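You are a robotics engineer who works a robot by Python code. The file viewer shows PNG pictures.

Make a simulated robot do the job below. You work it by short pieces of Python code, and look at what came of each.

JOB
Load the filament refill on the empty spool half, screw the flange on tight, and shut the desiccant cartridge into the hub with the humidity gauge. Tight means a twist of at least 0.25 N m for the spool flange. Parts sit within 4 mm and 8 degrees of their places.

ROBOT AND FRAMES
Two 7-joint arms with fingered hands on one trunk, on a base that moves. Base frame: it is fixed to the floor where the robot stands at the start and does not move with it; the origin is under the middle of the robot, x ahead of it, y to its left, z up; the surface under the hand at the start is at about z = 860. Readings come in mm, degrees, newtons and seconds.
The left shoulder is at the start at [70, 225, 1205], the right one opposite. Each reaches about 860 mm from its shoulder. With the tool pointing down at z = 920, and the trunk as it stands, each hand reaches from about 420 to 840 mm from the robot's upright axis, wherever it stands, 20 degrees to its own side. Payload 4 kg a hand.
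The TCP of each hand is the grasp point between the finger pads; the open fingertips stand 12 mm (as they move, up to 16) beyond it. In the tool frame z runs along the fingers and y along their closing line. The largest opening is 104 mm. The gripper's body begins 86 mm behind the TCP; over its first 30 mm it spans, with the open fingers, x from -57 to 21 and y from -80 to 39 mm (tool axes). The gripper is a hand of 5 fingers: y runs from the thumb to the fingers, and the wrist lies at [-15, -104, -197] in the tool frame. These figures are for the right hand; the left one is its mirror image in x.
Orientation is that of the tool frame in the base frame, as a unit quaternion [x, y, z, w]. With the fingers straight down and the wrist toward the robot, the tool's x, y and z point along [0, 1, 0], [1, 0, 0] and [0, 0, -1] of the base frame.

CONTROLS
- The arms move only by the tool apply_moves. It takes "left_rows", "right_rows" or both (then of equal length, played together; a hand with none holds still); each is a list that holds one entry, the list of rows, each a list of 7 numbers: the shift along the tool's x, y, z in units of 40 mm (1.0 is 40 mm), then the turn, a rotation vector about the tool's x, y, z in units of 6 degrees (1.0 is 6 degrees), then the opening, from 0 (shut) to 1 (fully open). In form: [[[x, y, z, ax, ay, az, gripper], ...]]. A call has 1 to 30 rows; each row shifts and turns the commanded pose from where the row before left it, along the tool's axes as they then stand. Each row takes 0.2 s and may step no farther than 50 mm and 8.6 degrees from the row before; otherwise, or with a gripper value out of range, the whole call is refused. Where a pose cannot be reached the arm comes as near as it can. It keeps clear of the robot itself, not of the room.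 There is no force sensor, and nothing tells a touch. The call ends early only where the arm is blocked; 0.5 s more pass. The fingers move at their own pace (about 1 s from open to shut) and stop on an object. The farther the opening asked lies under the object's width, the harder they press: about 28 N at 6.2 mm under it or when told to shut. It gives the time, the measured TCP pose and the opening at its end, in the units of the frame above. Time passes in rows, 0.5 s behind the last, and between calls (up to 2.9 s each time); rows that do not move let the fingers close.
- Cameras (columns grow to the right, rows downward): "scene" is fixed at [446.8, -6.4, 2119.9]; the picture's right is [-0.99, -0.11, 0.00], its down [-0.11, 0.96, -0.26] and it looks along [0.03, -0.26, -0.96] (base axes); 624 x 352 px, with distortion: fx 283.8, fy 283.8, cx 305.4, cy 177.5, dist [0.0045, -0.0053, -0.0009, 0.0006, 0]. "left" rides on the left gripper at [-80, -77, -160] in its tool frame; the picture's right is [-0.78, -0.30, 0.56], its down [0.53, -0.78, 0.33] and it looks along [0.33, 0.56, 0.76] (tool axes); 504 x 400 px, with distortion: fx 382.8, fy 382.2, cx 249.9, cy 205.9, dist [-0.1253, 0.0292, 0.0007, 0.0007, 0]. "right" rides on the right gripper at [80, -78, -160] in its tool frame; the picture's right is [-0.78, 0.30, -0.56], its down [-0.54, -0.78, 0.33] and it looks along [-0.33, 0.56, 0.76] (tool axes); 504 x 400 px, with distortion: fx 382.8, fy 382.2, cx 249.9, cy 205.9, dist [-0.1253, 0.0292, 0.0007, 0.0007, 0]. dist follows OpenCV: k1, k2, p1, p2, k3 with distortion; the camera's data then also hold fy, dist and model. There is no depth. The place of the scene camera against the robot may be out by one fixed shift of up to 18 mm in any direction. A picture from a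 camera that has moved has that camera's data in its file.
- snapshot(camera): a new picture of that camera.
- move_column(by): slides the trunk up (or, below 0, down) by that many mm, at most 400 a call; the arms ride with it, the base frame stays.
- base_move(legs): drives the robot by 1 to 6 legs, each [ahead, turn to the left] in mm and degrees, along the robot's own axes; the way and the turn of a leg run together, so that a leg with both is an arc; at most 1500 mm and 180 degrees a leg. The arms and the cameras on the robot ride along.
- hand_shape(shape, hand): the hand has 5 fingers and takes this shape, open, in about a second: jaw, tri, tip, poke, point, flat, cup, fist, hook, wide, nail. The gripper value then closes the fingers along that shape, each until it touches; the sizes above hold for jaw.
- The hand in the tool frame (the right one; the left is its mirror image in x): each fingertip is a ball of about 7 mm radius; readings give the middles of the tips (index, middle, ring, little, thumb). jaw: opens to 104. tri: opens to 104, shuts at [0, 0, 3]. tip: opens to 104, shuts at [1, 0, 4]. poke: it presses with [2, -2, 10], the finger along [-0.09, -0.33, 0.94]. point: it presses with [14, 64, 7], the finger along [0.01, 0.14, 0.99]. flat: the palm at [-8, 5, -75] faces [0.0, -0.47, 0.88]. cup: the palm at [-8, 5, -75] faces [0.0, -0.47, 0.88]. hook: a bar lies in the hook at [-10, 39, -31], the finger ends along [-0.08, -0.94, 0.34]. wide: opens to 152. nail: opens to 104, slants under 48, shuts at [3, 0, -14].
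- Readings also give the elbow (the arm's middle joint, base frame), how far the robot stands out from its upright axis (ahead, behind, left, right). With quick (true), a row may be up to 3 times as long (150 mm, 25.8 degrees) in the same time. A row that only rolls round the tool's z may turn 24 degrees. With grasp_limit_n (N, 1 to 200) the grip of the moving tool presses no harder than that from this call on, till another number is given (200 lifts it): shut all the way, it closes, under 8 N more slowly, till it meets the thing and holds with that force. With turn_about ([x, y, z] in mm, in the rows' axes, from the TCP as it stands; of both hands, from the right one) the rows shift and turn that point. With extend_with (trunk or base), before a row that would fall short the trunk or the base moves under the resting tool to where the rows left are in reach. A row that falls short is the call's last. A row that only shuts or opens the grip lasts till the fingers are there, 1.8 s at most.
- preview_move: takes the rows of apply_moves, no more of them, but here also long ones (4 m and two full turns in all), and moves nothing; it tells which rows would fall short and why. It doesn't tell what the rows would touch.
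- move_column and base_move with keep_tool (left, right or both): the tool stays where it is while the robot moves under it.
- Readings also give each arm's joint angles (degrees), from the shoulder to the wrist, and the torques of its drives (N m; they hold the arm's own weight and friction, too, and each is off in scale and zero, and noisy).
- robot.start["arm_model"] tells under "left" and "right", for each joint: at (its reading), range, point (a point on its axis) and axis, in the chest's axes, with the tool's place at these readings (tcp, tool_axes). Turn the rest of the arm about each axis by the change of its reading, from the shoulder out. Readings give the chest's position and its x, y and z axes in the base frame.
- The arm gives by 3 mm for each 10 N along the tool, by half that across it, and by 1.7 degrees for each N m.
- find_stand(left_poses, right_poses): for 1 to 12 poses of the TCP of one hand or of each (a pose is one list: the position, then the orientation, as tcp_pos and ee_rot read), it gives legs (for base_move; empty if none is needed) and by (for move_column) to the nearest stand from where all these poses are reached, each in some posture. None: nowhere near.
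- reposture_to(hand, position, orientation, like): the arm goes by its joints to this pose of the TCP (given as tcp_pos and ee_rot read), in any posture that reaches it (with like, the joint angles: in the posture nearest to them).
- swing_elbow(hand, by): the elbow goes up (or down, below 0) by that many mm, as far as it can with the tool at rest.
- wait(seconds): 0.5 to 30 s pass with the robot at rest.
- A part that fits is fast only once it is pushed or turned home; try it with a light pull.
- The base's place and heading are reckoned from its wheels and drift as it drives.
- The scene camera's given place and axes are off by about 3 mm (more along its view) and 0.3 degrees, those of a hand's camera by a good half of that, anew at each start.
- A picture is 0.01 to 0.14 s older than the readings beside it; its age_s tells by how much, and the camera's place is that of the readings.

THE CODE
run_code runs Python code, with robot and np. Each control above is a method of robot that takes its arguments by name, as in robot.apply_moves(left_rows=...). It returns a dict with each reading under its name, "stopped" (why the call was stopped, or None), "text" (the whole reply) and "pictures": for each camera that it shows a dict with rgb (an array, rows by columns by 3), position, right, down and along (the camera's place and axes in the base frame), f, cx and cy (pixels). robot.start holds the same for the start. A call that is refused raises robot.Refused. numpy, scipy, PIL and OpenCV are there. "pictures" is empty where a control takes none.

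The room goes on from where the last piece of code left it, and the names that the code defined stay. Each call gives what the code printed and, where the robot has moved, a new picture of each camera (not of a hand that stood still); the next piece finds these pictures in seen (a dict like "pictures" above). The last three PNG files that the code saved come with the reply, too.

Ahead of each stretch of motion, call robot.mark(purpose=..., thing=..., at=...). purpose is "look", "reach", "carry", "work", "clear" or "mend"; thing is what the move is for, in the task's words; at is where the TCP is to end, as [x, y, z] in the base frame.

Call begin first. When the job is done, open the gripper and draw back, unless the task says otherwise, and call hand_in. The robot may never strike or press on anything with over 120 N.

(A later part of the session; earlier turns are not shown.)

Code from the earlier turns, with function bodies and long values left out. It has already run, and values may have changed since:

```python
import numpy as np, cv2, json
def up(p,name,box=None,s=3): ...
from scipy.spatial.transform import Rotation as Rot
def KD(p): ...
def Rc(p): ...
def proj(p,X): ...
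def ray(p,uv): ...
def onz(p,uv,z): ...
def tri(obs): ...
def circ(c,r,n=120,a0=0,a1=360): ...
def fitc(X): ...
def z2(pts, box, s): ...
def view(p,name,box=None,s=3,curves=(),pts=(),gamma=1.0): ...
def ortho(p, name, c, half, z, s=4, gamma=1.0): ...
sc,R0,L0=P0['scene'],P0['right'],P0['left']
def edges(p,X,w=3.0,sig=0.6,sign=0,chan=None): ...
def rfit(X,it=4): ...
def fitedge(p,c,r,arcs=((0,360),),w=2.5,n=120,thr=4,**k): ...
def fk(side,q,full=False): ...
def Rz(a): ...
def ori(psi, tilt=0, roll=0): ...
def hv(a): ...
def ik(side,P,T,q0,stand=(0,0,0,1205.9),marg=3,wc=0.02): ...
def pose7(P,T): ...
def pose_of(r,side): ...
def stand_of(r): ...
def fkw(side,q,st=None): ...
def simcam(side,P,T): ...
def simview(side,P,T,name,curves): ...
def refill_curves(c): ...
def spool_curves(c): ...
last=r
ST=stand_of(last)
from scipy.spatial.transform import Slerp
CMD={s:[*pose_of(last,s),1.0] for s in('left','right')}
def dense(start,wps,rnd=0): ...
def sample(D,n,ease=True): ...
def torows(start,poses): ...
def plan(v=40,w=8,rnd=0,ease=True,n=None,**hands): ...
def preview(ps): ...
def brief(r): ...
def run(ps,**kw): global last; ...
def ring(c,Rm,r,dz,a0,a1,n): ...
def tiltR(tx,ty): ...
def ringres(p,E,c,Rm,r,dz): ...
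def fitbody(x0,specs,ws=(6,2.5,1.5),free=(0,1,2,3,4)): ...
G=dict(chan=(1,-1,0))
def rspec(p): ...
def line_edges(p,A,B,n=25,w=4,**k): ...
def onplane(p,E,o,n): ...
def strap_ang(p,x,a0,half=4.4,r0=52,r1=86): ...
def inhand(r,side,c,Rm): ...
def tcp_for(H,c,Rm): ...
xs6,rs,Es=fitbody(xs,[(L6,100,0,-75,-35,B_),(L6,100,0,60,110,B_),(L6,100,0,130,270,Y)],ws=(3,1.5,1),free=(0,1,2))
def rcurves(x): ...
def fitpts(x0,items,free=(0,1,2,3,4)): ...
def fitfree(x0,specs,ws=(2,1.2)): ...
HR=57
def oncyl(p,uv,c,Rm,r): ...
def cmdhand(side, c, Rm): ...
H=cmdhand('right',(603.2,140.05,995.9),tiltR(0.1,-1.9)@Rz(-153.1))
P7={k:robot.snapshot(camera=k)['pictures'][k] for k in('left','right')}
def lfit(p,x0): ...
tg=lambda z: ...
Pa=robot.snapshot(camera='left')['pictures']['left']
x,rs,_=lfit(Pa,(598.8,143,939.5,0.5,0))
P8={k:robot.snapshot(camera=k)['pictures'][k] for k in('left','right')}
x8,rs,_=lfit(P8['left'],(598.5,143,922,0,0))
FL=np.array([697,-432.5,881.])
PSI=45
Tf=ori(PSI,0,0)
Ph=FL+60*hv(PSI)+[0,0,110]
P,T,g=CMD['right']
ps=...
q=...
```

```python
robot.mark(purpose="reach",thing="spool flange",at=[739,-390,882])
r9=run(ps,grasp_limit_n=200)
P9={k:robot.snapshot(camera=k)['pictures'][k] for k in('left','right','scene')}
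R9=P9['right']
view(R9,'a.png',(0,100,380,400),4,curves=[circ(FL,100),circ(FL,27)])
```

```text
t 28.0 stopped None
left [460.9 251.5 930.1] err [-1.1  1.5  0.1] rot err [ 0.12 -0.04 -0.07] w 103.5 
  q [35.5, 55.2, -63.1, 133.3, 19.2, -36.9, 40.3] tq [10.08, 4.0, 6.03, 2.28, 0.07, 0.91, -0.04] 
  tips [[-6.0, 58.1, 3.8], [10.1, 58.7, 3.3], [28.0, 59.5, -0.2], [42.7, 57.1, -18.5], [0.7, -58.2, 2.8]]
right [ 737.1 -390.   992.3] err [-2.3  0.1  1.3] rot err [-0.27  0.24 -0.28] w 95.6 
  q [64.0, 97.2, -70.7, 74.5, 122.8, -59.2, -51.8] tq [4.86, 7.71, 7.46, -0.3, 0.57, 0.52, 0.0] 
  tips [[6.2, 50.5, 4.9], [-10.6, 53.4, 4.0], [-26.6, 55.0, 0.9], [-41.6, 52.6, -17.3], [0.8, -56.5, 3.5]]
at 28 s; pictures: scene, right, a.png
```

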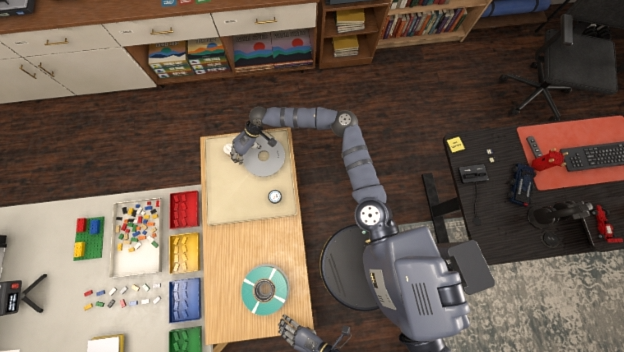

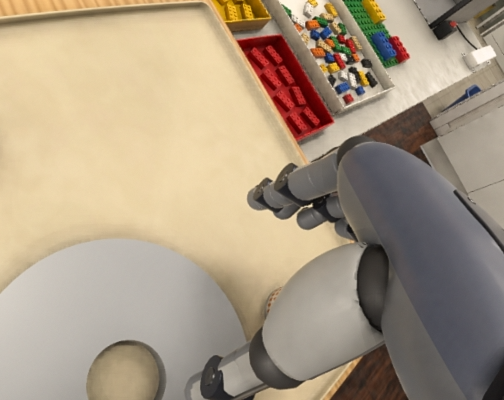

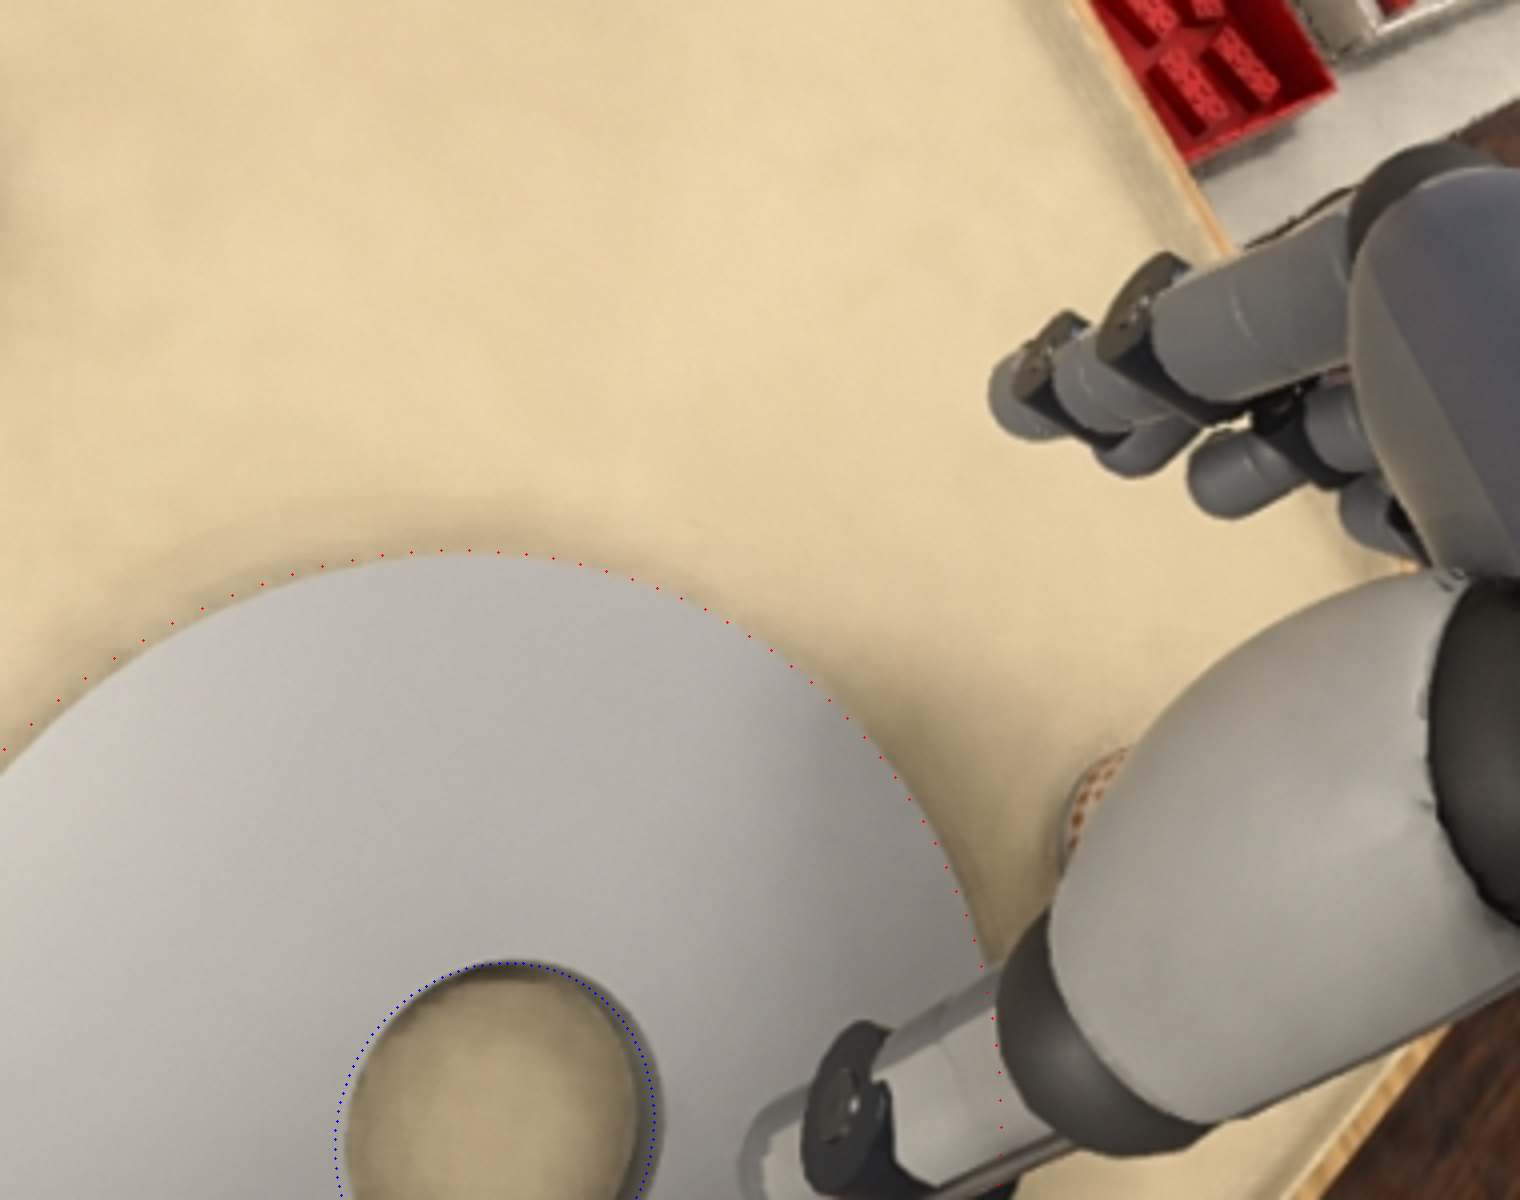

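```python
for z in (878,880,882,884):
    a=fitedge(R9,(699,-433,z),100,arcs=((12,135),),w=4,n=200,chan=(-1,0,1),thr=1)[0]
    b=fitedge(R9,(699,-433,z),27,arcs=((-25,100),),w=2.5,n=200,chan=(.33,.33,.33),sign=0,thr=2)[0]
    c=fitedge(R0,(697,-433,z),100,arcs=((-120,50),),w=4,n=200,chan=(-1,0,1),thr=1)[0]
    print(z,a,b,c)
bb=(70,325)
view(R9,'a.png',(70,325,180,400),12)
view(R0,'b.png',(195,215,250,275),18)
ho=z2([(520,960),(600,985),(650,1045),(664,1120),(652,1195),(343,1150),(360,1070),(420,995)],(0,100),4)
hb_=z2([(520,980),(580,1000),(622,1050),(636,1120),(622,1195),(460,982)],(0,100),4)
print(fitc(onz(R9,ho,881)))
for z in (860,863,866,869): print(z,fitc(onz(R9,hb_,z)))
```

```text
878 (array([ 699.71, -433.37]), np.float64(100.33), np.float64(0.06), 62) (array([ 699.55, -433.3 ]), np.float64(27.44), np.float64(0.06), 69) (array([ 699.18, -435.69]), np.float64(100.52), np.float64(0.12), 81)
880 (array([ 699.19, -433.  ]), np.float64(99.57), np.float64(0.06), 63) (array([ 699.03, -432.97]), np.float64(27.23), np.float64(0.05), 69) (array([ 698.1, -434.9]), np.float64(100.05), np.float64(0.12), 82)
882 (array([ 698.66, -432.7 ]), np.float64(98.86), np.float64(0.06), 62) (array([ 698.5 , -432.64]), np.float64(27.03), np.float64(0.05), 69) (array([ 696.97, -434.07]), np.float64(99.62), np.float64(0.14), 81)
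884 (array([ 698.15, -432.31]), np.float64(98.07), np.float64(0.06), 62) (array([ 697.97, -432.33]), np.float64(26.84), np.float64(0.06), 69) (array([ 695.89, -433.28]), np.float64(99.16), np.float64(0.13), 81)
(array([ 698.65753622, -433.30354048]), np.float64(27.508700023871512), np.float64(0.1917358203886863))
860 (array([ 701.28843901, -435.86933854]), np.float64(26.96024742146101), np.float64(0.26374461435252466))
863 (array([ 700.52855759, -435.38349917]), np.float64(26.683732063306614), np.float64(0.2610395413847818))
866 (array([ 699.76867616, -434.8976598 ]), np.float64(26.407216705122963), np.float64(0.25833446841707364))
869 (array([ 699.00879474, -434.41182043]), np.float64(26.130701346979848), np.float64(0.25562939544927554))
at 28 s; pictures: a.png, b.png
```

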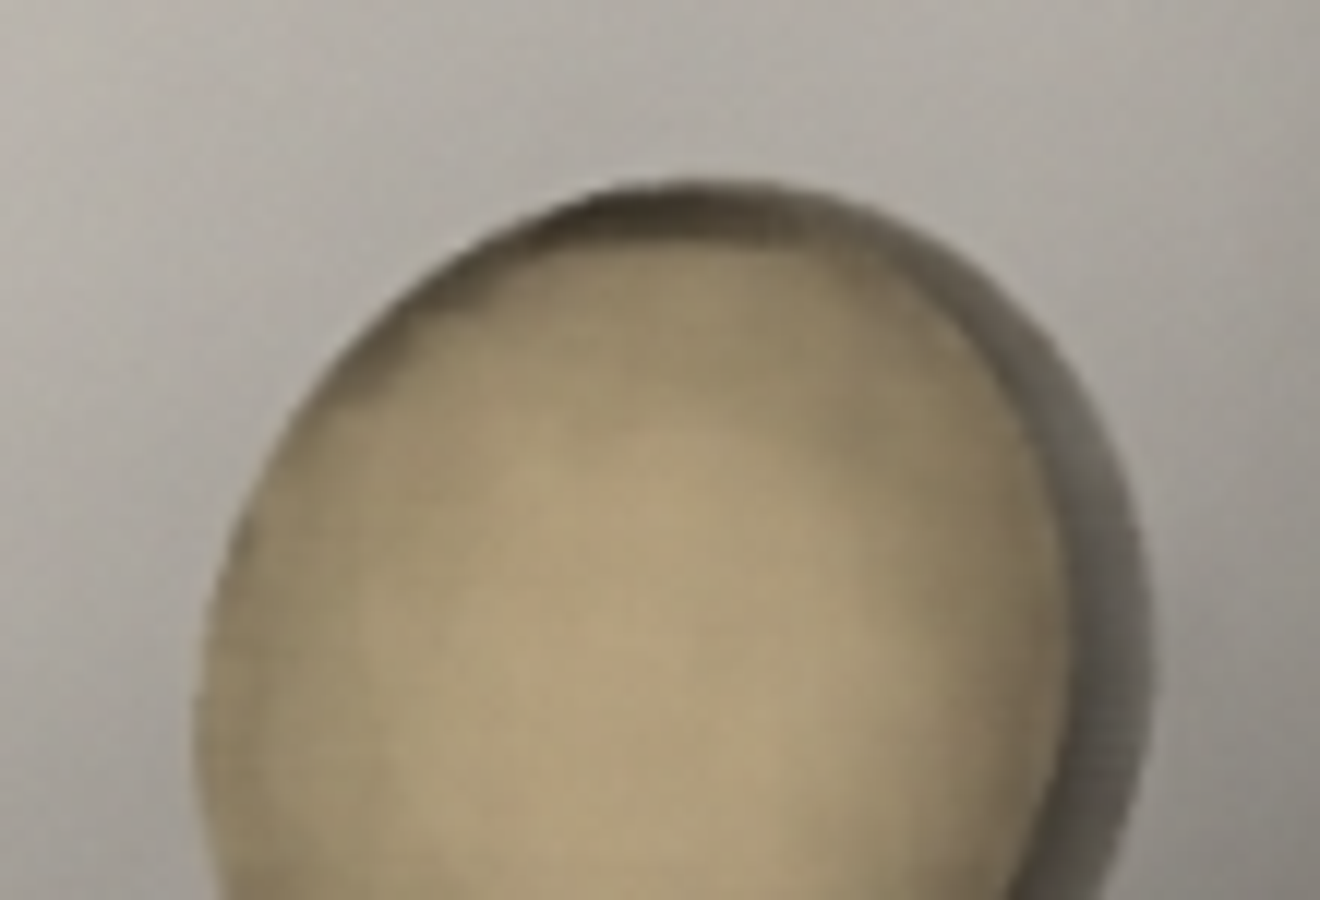

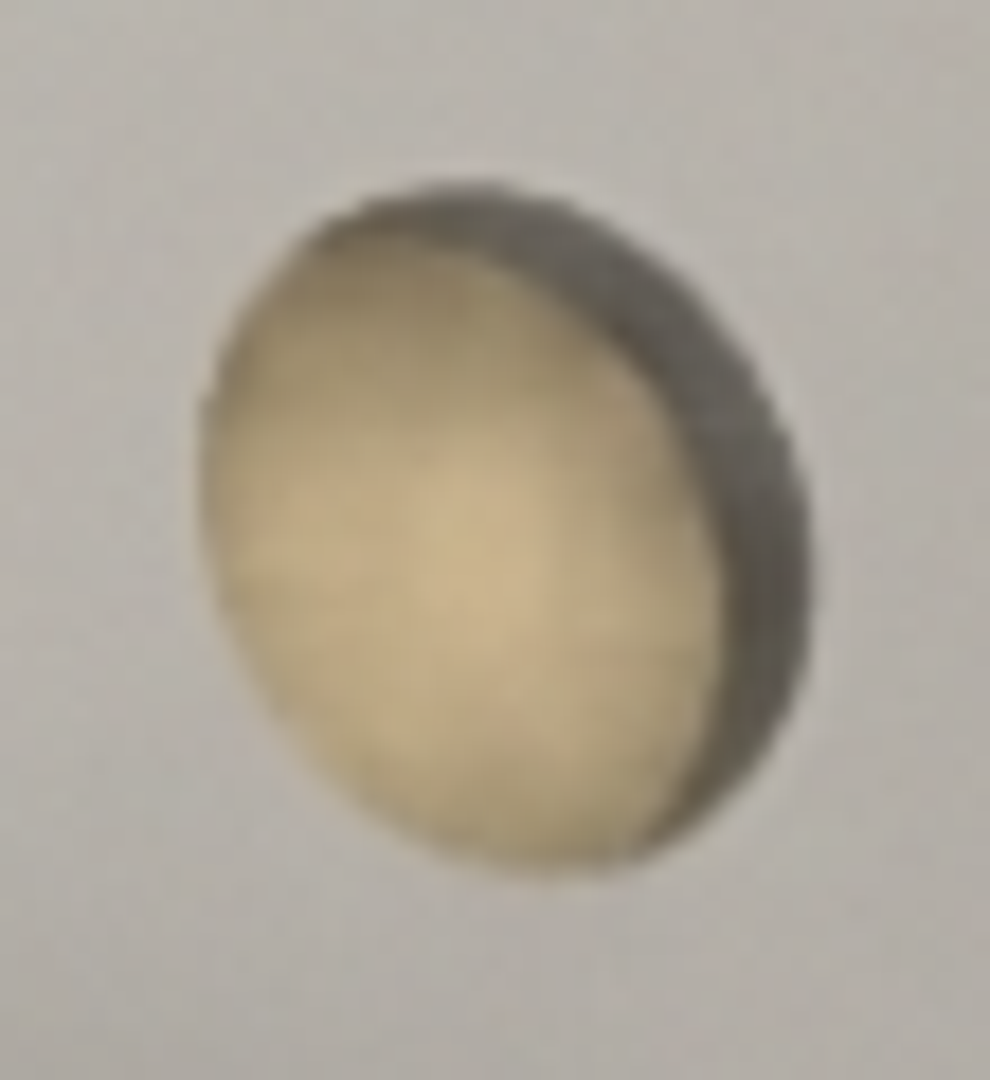

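```python
FL=np.array([699.3,-433.2,879.])
Tf=ori(PSI,0,7)
Pf=FL+60*hv(PSI)-2*hv(PSI+90); Pf[2]=880.5
Pf+=np.array([1.5,0,0])
ps=plan(v=25,w=5,rnd=10,right=[(Pf+[0,0,30],Tf,0.96),(Pf,Tf,0.96)])
r10=run(ps)
R10=robot.snapshot(camera='right')['pictures']['right']
P,T=pose_of(r10,'right'); tips=P+np.array(r10['right_fingertips'])@T.T; print(np.round(tips,1),np.round(np.linalg.norm(tips[:,:2]-FL[:2],axis=1),1))
for z in (877,879,881):
    print(z,fitedge(R10,(699,-433,z),100,arcs=((45,125),),w=5,n=200,chan=(-1,0,1),thr=1)[0])
view(R10,'a.png',(0,130,380,400),4,curves=[circ(FL,100),circ(FL,27.3)],pts=tips)
```

```text
t 29.9 stopped None
left [460.8 251.5 930. ] err [-1.2  1.5 -0. ] rot err [ 0.12 -0.04 -0.07] w 103.5 
  q [35.5, 55.2, -63.1, 133.3, 19.2, -36.9, 40.3] tq [10.33, 4.05, 5.59, 1.91, 0.12, 0.85, 0.0] 
  tips [[-6.0, 58.1, 3.8], [10.1, 58.7, 3.3], [28.0, 59.5, -0.2], [42.7, 57.1, -18.5], [0.7, -58.2, 2.8]]
right [ 743.  -392.2  881.5] err [-1.6 -0.   1. ] rot err [-0.29  0.32  0.02] w 97.3 
  q [55.5, 87.1, -79.5, 59.1, 141.0, -55.2, -67.8] tq [5.92, 11.18, 5.97, -0.5, 0.8, 0.23, -0.05] 
  tips [[5.4, 52.3, 5.4], [-11.5, 56.9, 4.0], [-27.2, 56.3, 1.0], [-42.5, 54.8, -18.4], [0.3, -57.4, 2.1]]
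[[ 775.7 -351.   876.4]
 [ 790.9 -359.7  875.7]
 [ 801.8 -371.4  876.8]
 [ 813.2 -384.8  894.2]
 [ 702.  -432.4  879.9]] [112.2 117.5 119.7 123.8   2.8]
877 (array([ 698.08, -432.29]), np.float64(100.02), np.float64(0.06), 42)
879 (array([ 697.45, -432.02]), np.float64(98.91), np.float64(0.06), 42)
881 (array([ 696.84, -431.62]), np.float64(97.68), np.float64(0.06), 42)
at 30 s; pictures: scene, right, a.png
```

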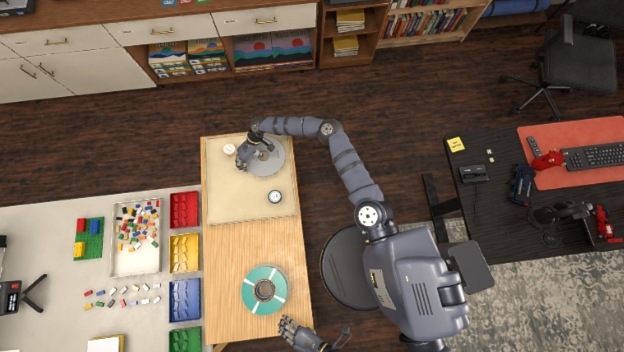

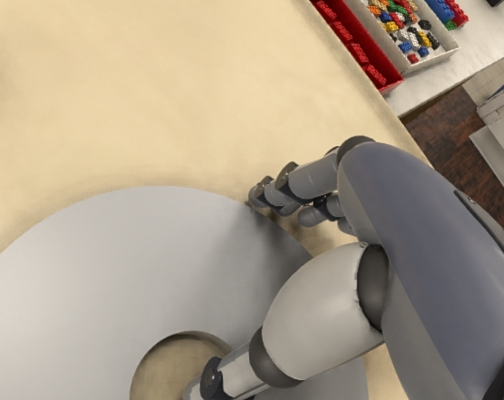

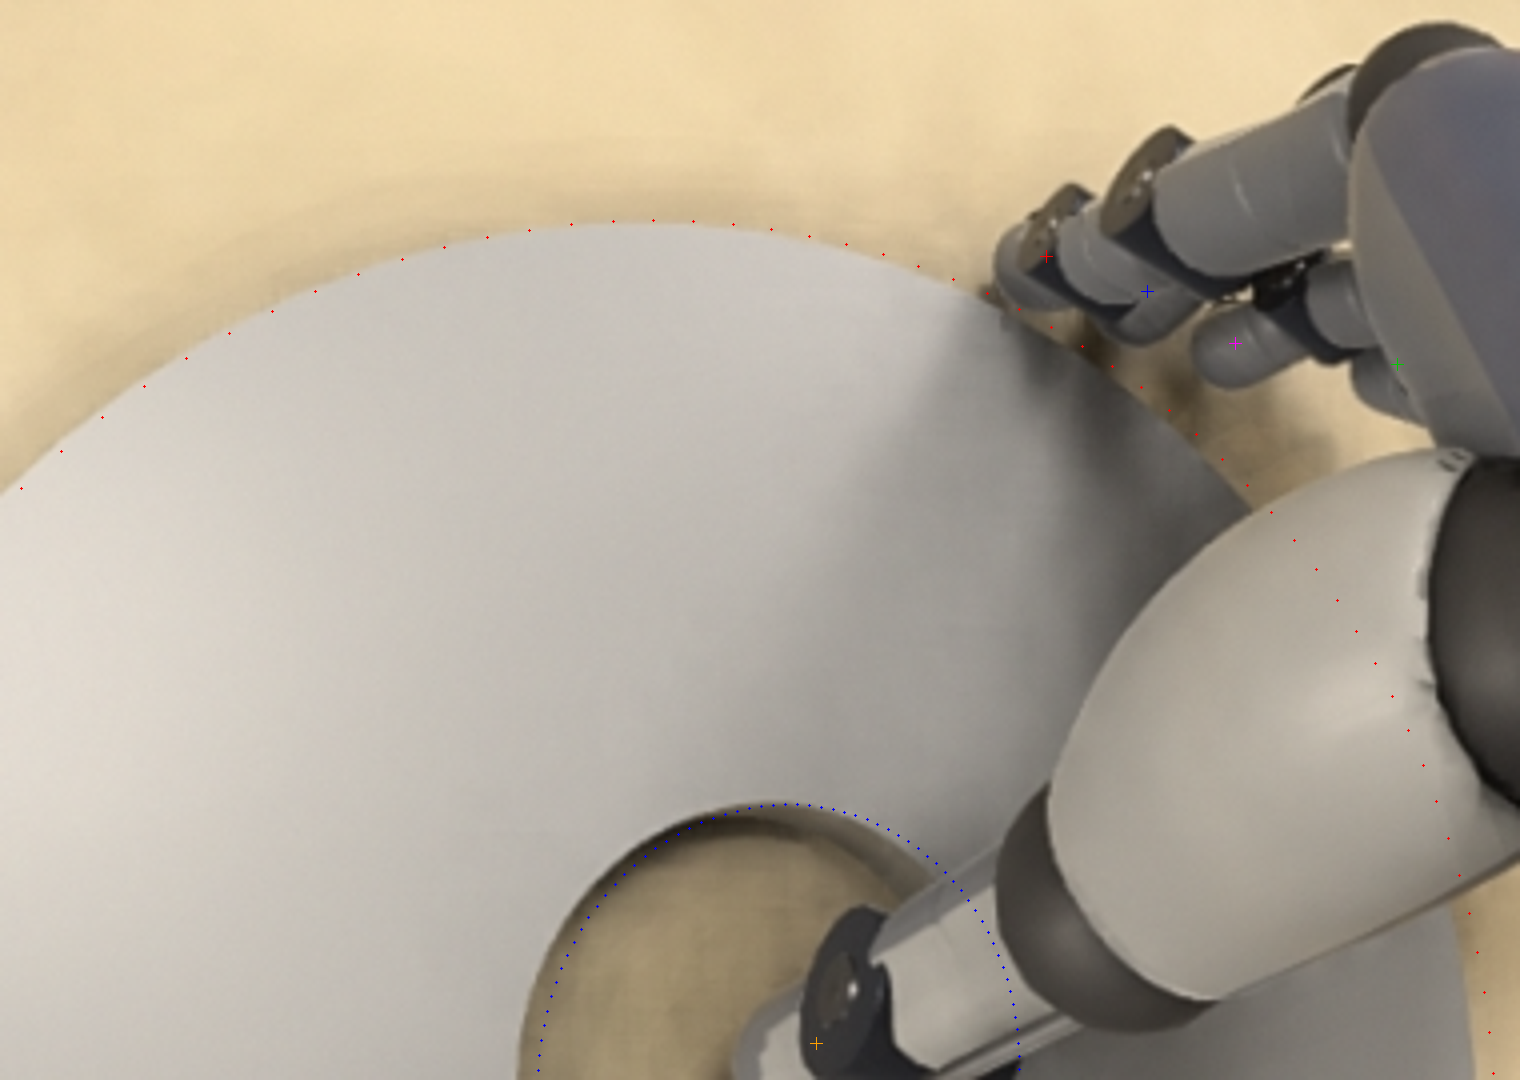

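```python
Tf=ori(PSI,-1,7); Pf2=Pf+[-1,0,-3.5]
robot.mark(purpose="reach",thing="spool flange",at=list(map(float,Pf2)))
r=run({'right':[(Pf2,Tf,0.96),(Pf2,Tf,0.9)]})
r11=run({'right':[(Pf2,Tf,0.0)]},grasp_limit_n=12)
R11=robot.snapshot(camera='right')['pictures']['right']
P,T=pose_of(r11,'right'); tips=P+np.array(r11['right_fingertips'])@T.T; print(np.round(tips,1))
view(R11,'a.png',(0,130,380,400),4,curves=[circ(FL,100),circ(FL,27.3)],pts=tips)
```

```text
t 30.7 stopped None
left [460.9 251.6 930. ] err [-1.1  1.6 -0. ] rot err [ 0.08 -0.03  0.09] w 103.5 
  q [35.5, 55.2, -63.1, 133.3, 19.2, -36.9, 40.3] tq [10.22, 3.97, 5.47, 1.62, 0.08, 0.89, 0.02] 
  tips [[-6.0, 58.1, 3.8], [10.1, 58.7, 3.3], [28.0, 59.5, -0.2], [42.7, 57.1, -18.5], [0.7, -58.2, 2.8]]
right [ 742.5 -393.   879.1] err [-1.1 -0.8  2.1] rot err [-0.45 -0.08  0.09] w 95.7 
  q [54.5, 87.4, -79.9, 59.2, 143.6, -54.2, -70.1] tq [6.4, 11.39, 6.49, -0.72, 0.65, 0.17, 0.05] 
  tips [[6.1, 52.8, 3.8], [-10.1, 54.7, 4.5], [-26.7, 55.6, 1.1], [-43.5, 53.2, -17.0], [0.3, -51.7, 4.0]]
t 33.4 stopped None
left [460.9 251.5 930. ] err [-1.1  1.5 -0. ] rot err [ 0.08 -0.03  0.09] w 103.5 
  q [35.5, 55.2, -63.1, 133.3, 19.2, -36.9, 40.3] tq [9.95, 3.64, 5.33, 2.89, 0.09, 0.9, 0.02] 
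  tips [[-6.0, 58.1, 3.8], [10.1, 58.7, 3.3], [28.0, 59.5, -0.2], [42.7, 57.1, -18.5], [0.7, -58.2, 2.8]]
right [ 742.6 -392.9  879. ] err [-1.  -0.7  2. ] rot err [-0.45 -0.08  0.09] w 70.4 
  q [54.5, 87.4, -79.9, 59.2, 143.7, -54.2, -70.1] tq [6.4, 10.75, 6.57, -0.97, 0.62, 0.07, 0.03] 
  tips [[5.7, 42.8, 4.7], [-11.4, 44.1, 4.1], [-26.7, 38.5, 0.3], [-42.9, 45.5, -14.0], [0.6, -38.5, 3.7]]
[[ 768.5 -358.2  875.5]
 [ 781.5 -369.3  874.2]
 [ 788.6 -384.3  876.1]
 [ 806.  -392.   888.5]
 [ 714.7 -419.4  874.9]]
at 33 s; pictures: scene, right, a.png
```

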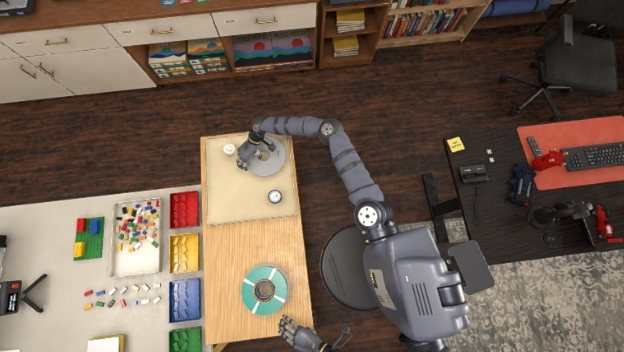

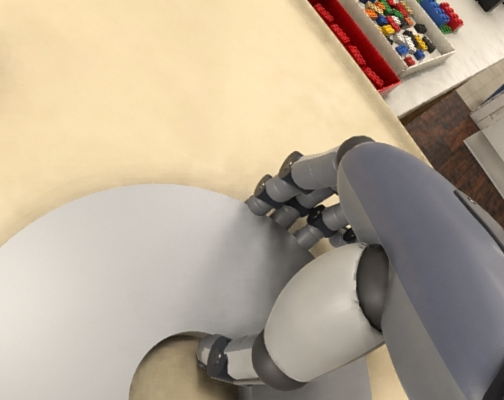

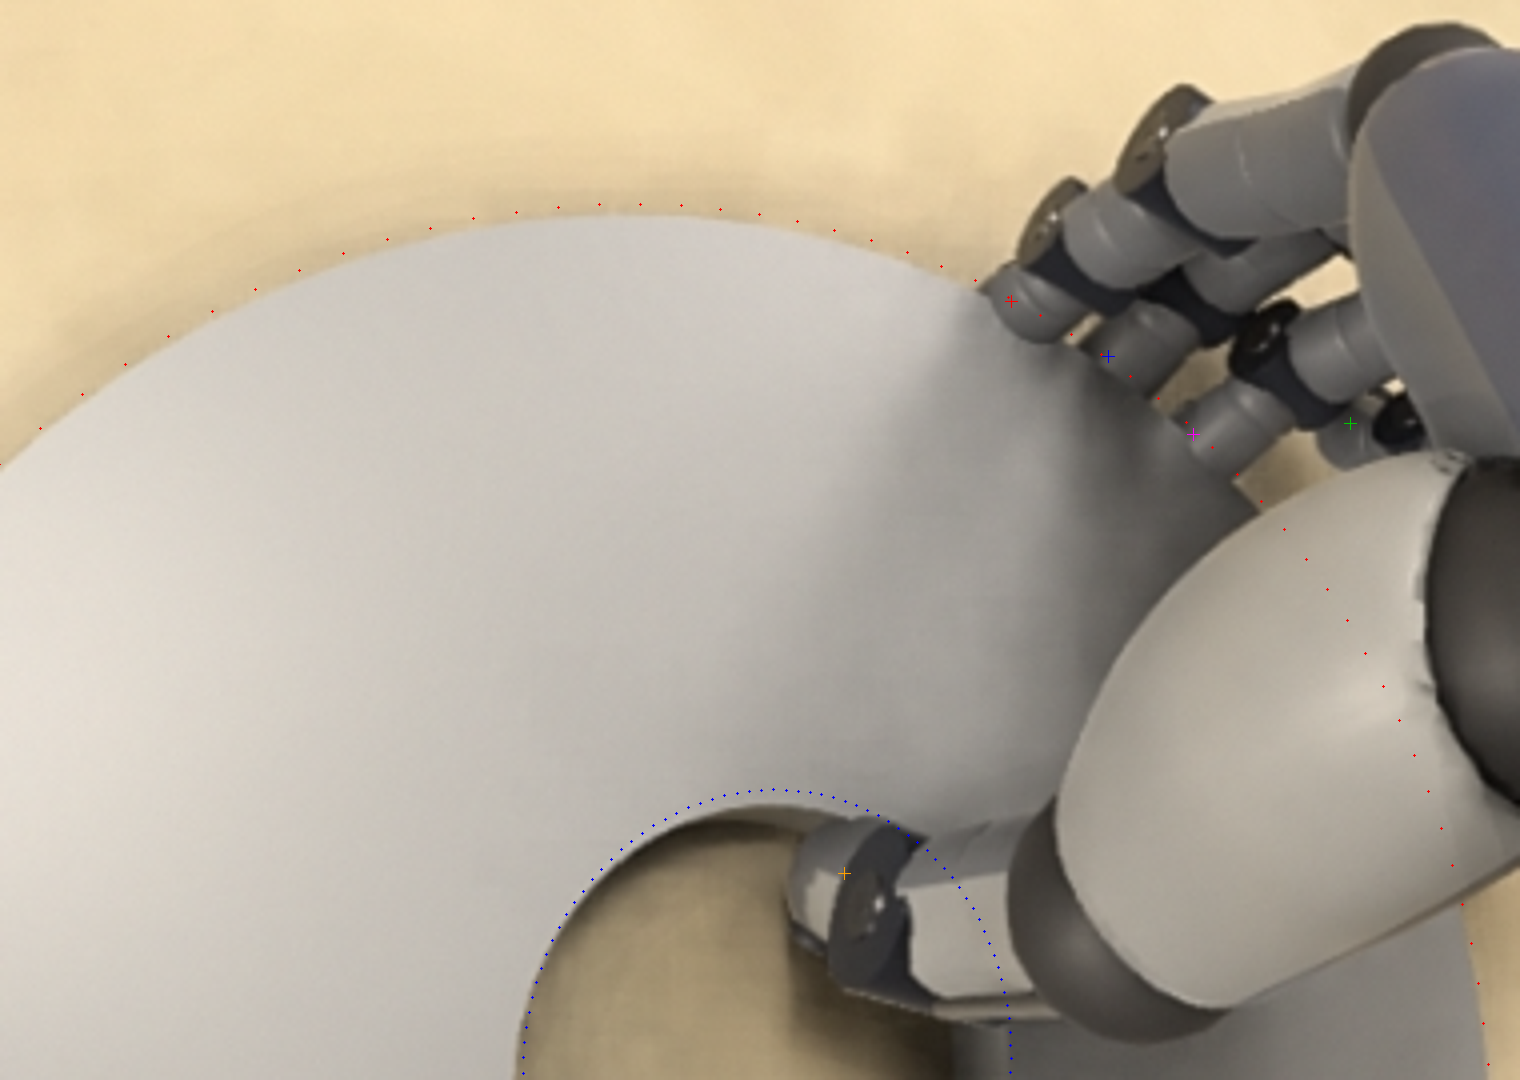

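```python
def ffit(p,x0,psi,ws=(8,3,1.5),free=(0,1,2,3,4)):
    return fitbody(x0,[(p,100,0,psi+12,psi+82,dict(thr=1.5)),(p,100,0,psi-72,psi-55,dict(thr=1.5)),(p,27.3,0,psi+25,psi+130,dict(thr=1.5))],ws=ws,free=free)
x11,rs,_=ffit(R11,(698,-433,877,0,0),PSI); print(np.round(x11,2),rs)
robot.mark(purpose="carry",thing="spool flange",at=[565,190,935])
ps=plan(v=15,right=[(Pf2+[0,0,45],Tf,0)]); r12=run(ps)
R12=robot.snapshot(camera='right')['pictures']['right']
x12,rs,_=ffit(R12,x11+[0,0,43,0,0],PSI); print(np.round(x12,2),rs)
def fcurves(x): return [ring(x[:3],tiltR(*x[3:5]),r,dz,0,360,120) for r,dz in((100,0),(27.3,0),(27.3,-12))]
view(R12,'a.png',(0,130,380,400),4,curves=fcurves(x12))
```

```text
[ 6.9794e+02 -4.3457e+02  8.7872e+02  1.8000e-01 -4.8000e-01] [(26, 0.0, 0.1), (7, -0.36, 0.76), (34, -0.0, 0.12)]
t 34.9 stopped None
left [461.  251.4 930.1] err [-1.   1.4  0.1] rot err [ 0.06  0.06 -0.09] w 103.5 
  q [35.5, 55.2, -63.1, 133.3, 19.2, -36.9, 40.3] tq [9.91, 4.33, 5.88, 2.65, 0.02, 0.95, 0.02] 
  tips [[-6.0, 58.1, 3.8], [10.1, 58.7, 3.3], [28.0, 59.5, -0.2], [42.7, 57.1, -18.5], [0.7, -58.2, 2.8]]
right [ 742.7 -392.7  922.6] err [-0.9 -0.5  0.6] rot err [-0.35 -0.11 -0.06] w 58.3 
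  q [57.7, 90.6, -75.9, 62.7, 137.2, -58.1, -63.7] tq [6.45, 10.04, 7.04, -0.8, 0.88, 0.18, -0.04] 
  tips [[6.6, 40.2, 4.2], [-10.5, 35.0, 3.3], [-27.6, 34.8, -0.1], [-42.1, 39.9, -12.3], [-0.8, -34.1, 2.7]]
[ 702.48 -432.86  910.04   11.48  -12.72] [(28, -0.04, 0.27), (4, 0.36, 0.8), (38, -0.06, 0.22)]
at 35 s; pictures: scene, right, a.png
```

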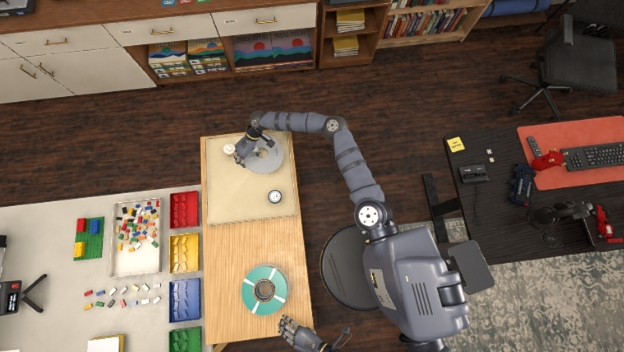

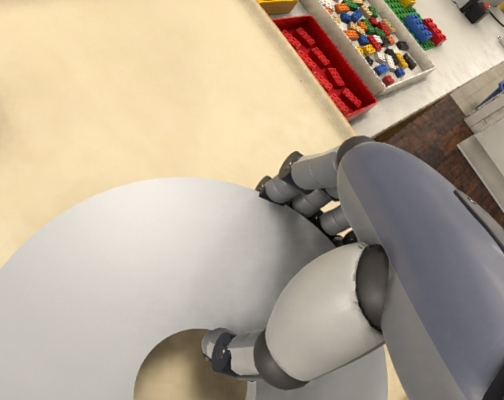

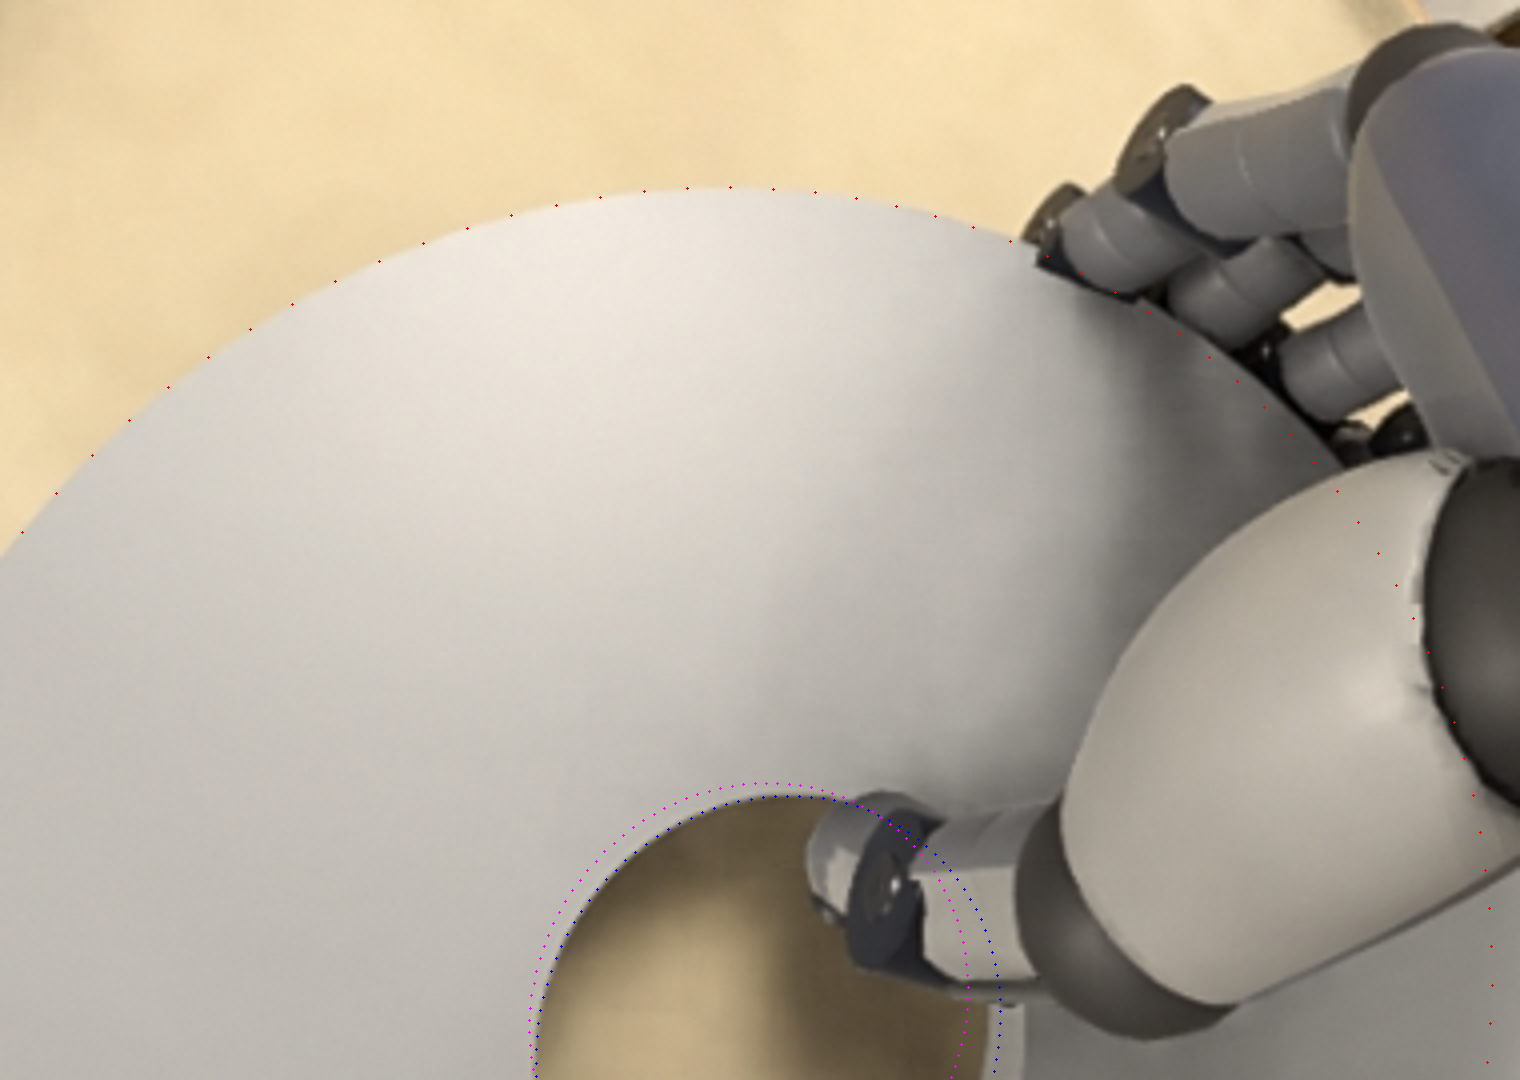

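```python
P12=dict(seen); R12=P12['right']
view(R12,'a.png',(120,300,400,400),5)
b_=(0,130)
rim=z2([(0,555),(200,372),(400,250),(560,203),(720,187),(880,203),(1020,240),(1170,312),(1250,378),(1330,455)],b_,4)
rim=np.vstack([rim,[(386.5,370),(387,390)]])
hol=z2([(535,1070),(560,950),(620,865),(700,812),(780,795),(840,803),(990,1010),(988,1070)],b_,4)
x12,res=fitpts(x12,[(R12,rim,100,0),(R12,hol,27.3,0)]); print(np.round(x12,2),res)
P,T=pose_of(r12,'right'); tips=P+np.array(r12['right_fingertips'])@T.T
q=(tips-x12[:3])@tiltR(*x12[3:]); print('tips r,h',np.round(np.c_[np.linalg.norm(q[:,:2],axis=1),q[:,2]],1))
print('lowest',ring(x12[:3],tiltR(*x12[3:]),100,-3,0,360,100)[:,2].min())
view(R12,'b.png',(0,130,400,400),3,curves=fcurves(x12))
view(P12['scene'],'c.png',(210,110,310,200),10)
```

```text
[ 700.37 -432.93  913.01    7.75  -17.47] [-2.2  0.9 -1.  -0.6 -0.2  0.6  0.2 -0.4  1.1  1.  -1.5 -1.7  2.9  2.8
  1.6  0.1 -0.8 -0.9  3.5  3.4]
tips r,h [[ 96.3 -23.1]
 [ 91.  -24.6]
 [ 94.5 -25.3]
 [107.7 -18.7]
 [ 25.1  -1.7]]
lowest 877.4418189014596
at 35 s; pictures: a.png, b.png, c.png
```

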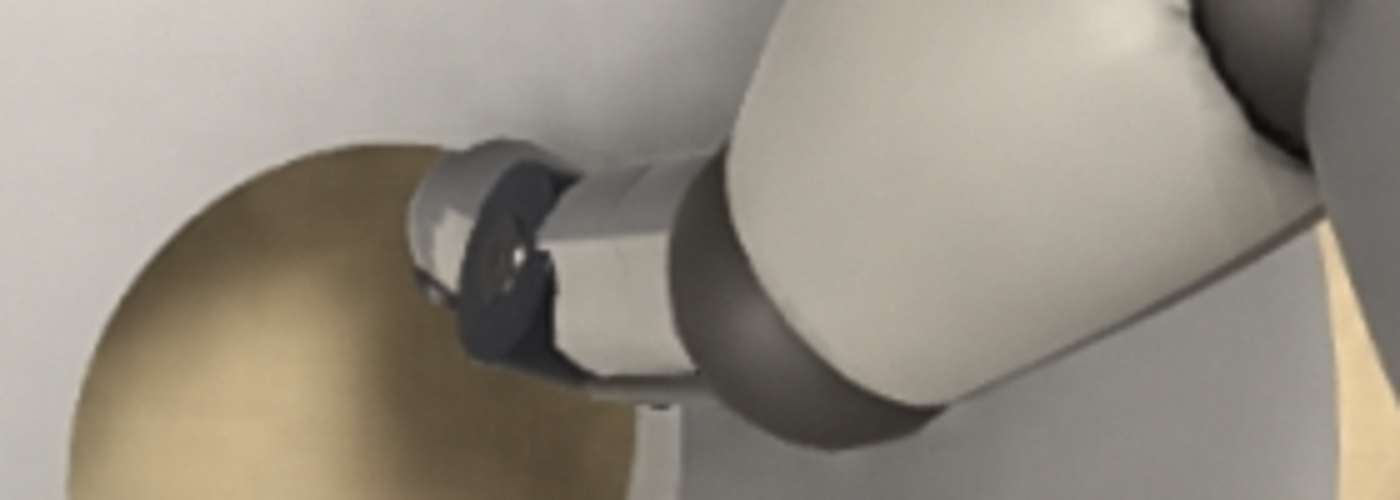

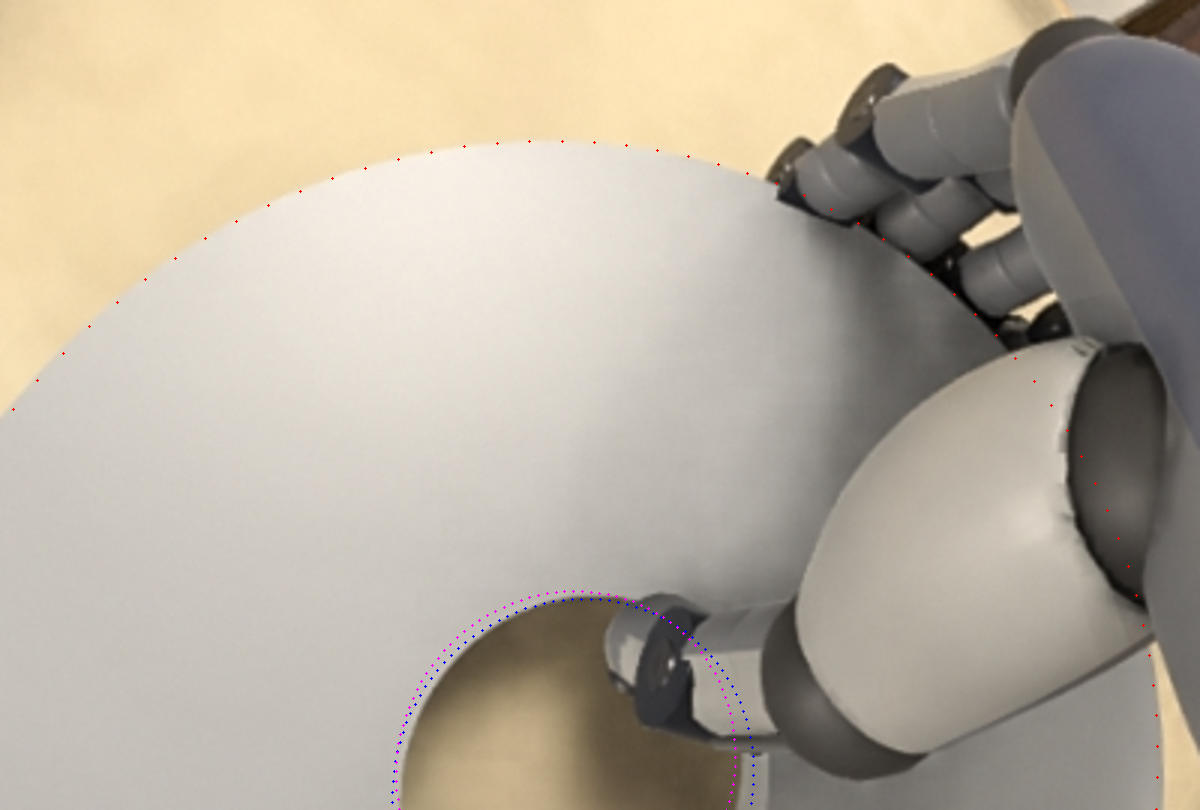

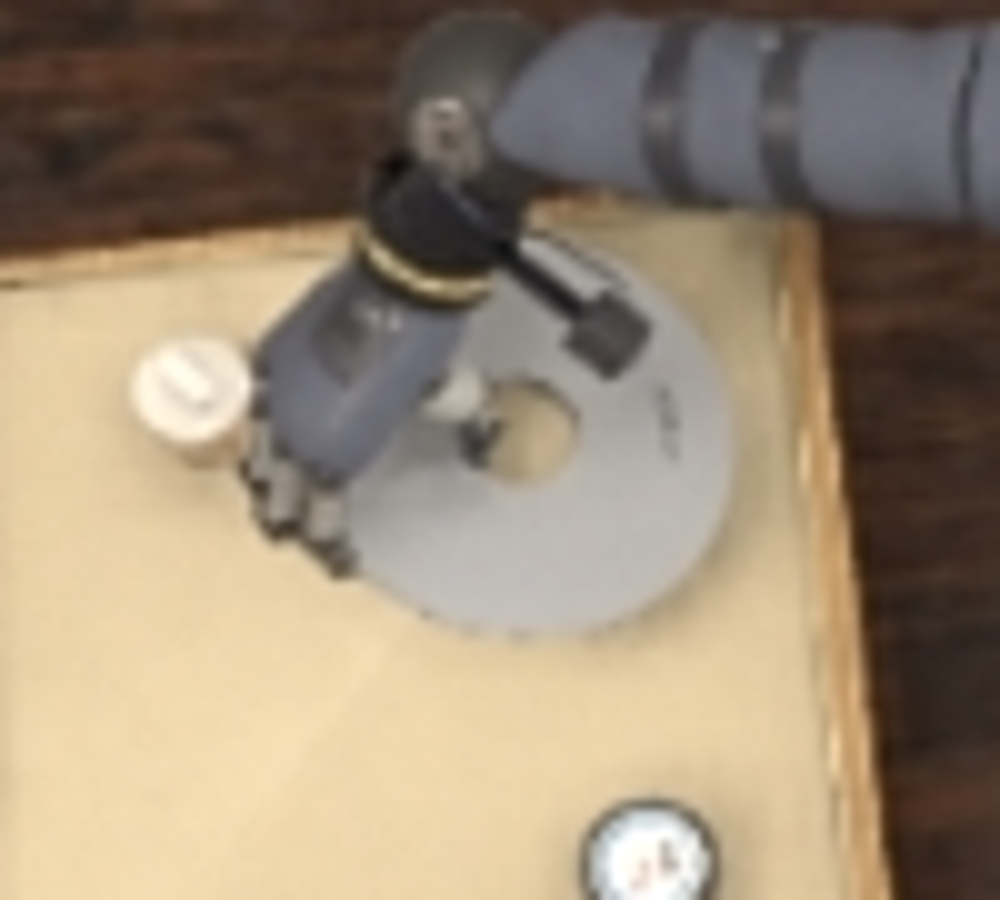

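```python
hol=z2([(535,1070),(560,950),(620,865),(700,812),(780,795),(840,803),(1023,1010),(1024,1070)],b_,4)
x12,res=fitpts(x12,[(R12,rim,100,0),(R12,hol,27.3,0)]); print(np.round(x12,2),res)
q=(tips-x12[:3])@tiltR(*x12[3:]); print('tips r,h',np.round(np.c_[np.linalg.norm(q[:,:2],axis=1),q[:,2]],1))
print('lowest',ring(x12[:3],tiltR(*x12[3:]),100,-3,0,360,100)[:,2].min())
ct=simcam('right',np.zeros(3),np.eye(3))
def tx(uv,x): return np.round(onplane(ct,np.atleast_2d(uv),np.array([x,0,0.]),np.array([1.,0,0]))[0],1)
for nm,uv,xs_ in [('thumb IP (tip -38.5,3.7)',z2((868,905),b_,4),(8,10,12)),('thumb IP open (tip -57.4,2.1)',z2((838,990),b_,4),(8,10,12)),('index DIP (tip 42.8,4.7)',z2((1048,222),b_,4),(14,16,18)),('index PIP',z2((1158,140),b_,4),(17,19,21))]:
    print(nm,[tx(uv,x) for x in xs_])
```

```text
[ 700.64 -433.38  917.46    5.43  -13.69] [-0.4  1.7 -0.6 -0.4 -0.2  0.4 -0.1 -0.9  0.5  0.4 -0.1  0.4 -0.1 -0.3
 -0.4 -0.5 -0.   0.9 -0.3 -0.8]
tips r,h [[ 96.9 -20.2]
 [ 91.7 -21.8]
 [ 95.  -22.2]
 [107.5 -14.8]
 [ 24.2  -4. ]]
lowest 889.1417757743047
thumb IP (tip -38.5,3.7) [array([  8. , -45. , -18.4]), array([ 10. , -45.9, -22.3]), array([ 12. , -46.8, -26.3])]
thumb IP open (tip -57.4,2.1) [array([  8. , -53.6, -18.4]), array([ 10. , -54.3, -22.3]), array([ 12. , -55. , -26.3])]
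index DIP (tip 42.8,4.7) [array([ 14. ,  43.9, -14.3]), array([ 16. ,  40.2, -18.7]), array([ 18. ,  36.5, -23.2])]
index PIP [array([ 17. ,  40.7, -41.8]), array([ 19. ,  36.9, -45.6]), array([ 21. ,  33.2, -49.4])]
at 35 s; pictures: none, as the robot has not moved
```

```python
def tiltto(az,th): # high side toward azimuth az
    return Rot.from_rotvec(-hv(az+90)*th,degrees=True).as_matrix()
print(tiltto(0,8)@[100,0,0])
H=cmdhand('right',x12[:3],tiltR(*x12[3:]))
c0=x12[:3]; c1=np.array([604,145,956.]); wps=[]
R_end=tiltto(68,8.3)@Rz(30); sl=Slerp([0,1],Rot.from_matrix([tiltR(*x12[3:]),R_end]))
for s,z in((0.02,945),(0.2,975),(0.5,985),(0.85,980),(1,968),(1,956)):
    c=c0+(c1-c0)*s; c[2]=z; wps.append((*tcp_for(H,c,sl(min(1,s*1.15)).as_matrix()),0))
ps=plan(v=36,w=6,rnd=20,right=wps); preview(ps); print(wps[-1][0],np.round(wps[-1][1],2))
```

```text
[9.90268069e+01 5.95908923e-17 1.39173101e+01]
20 rows: every row is in reach
right fingertips at the last pose, as now bent (base frame): [[622.0, 242.0, 947.0], [637.0, 233.0, 945.0], [653.0, 229.0, 945.0], [671.0, 230.0, 953.0], [611.0, 169.0, 952.0]]
[620.53229878 202.37618266 954.93187626] [[-0.94  0.25 -0.22]
 [ 0.26  0.97 -0.02]
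 [ 0.2  -0.07 -0.98]]
at 35 s; pictures: scene
```

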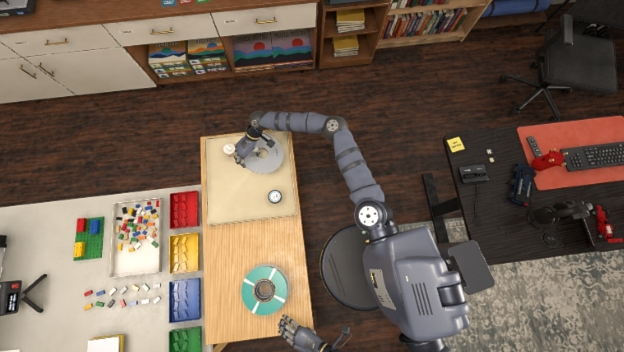

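```python
robot.mark(purpose="carry",thing="spool flange",at=[620,202,940])
r13=run(ps)
P13={k:robot.snapshot(camera=k)['pictures'][k] for k in('left','right')}
view(P13['left'],'a.png',(150,0,480,280),4)
view(P13['right'],'b.png',(0,130,400,400),4,gamma=0.7)
```

```text
t 39.3 stopped None
left [461.  251.6 930. ] err [-1.   1.6 -0. ] rot err [ 0.06  0.06 -0.09] w 103.5 
  q [35.4, 55.2, -63.3, 133.1, 18.9, -36.7, 40.5] tq [10.07, 4.72, 5.88, 2.65, 0.0, 1.02, 0.03] 
  tips [[-6.0, 58.1, 3.8], [10.1, 58.7, 3.3], [28.0, 59.5, -0.2], [42.7, 57.1, -18.5], [0.7, -58.2, 2.8]]
right [619.6 203.2 953. ] err [-0.9  0.8 -1.9] rot err [-0.25  0.17 -0.12] w 54.9 
  q [76.1, 34.2, -79.1, 89.3, 87.6, -59.6, 5.0] tq [16.42, 1.21, 8.08, 2.06, 0.13, 0.86, 0.02] 
  tips [[5.7, 38.9, 3.6], [-10.5, 35.0, 3.3], [-26.8, 33.2, -0.1], [-42.5, 39.0, -12.0], [-0.1, -34.7, 3.0]]
at 39 s; pictures: scene, right, a.png, b.png
```

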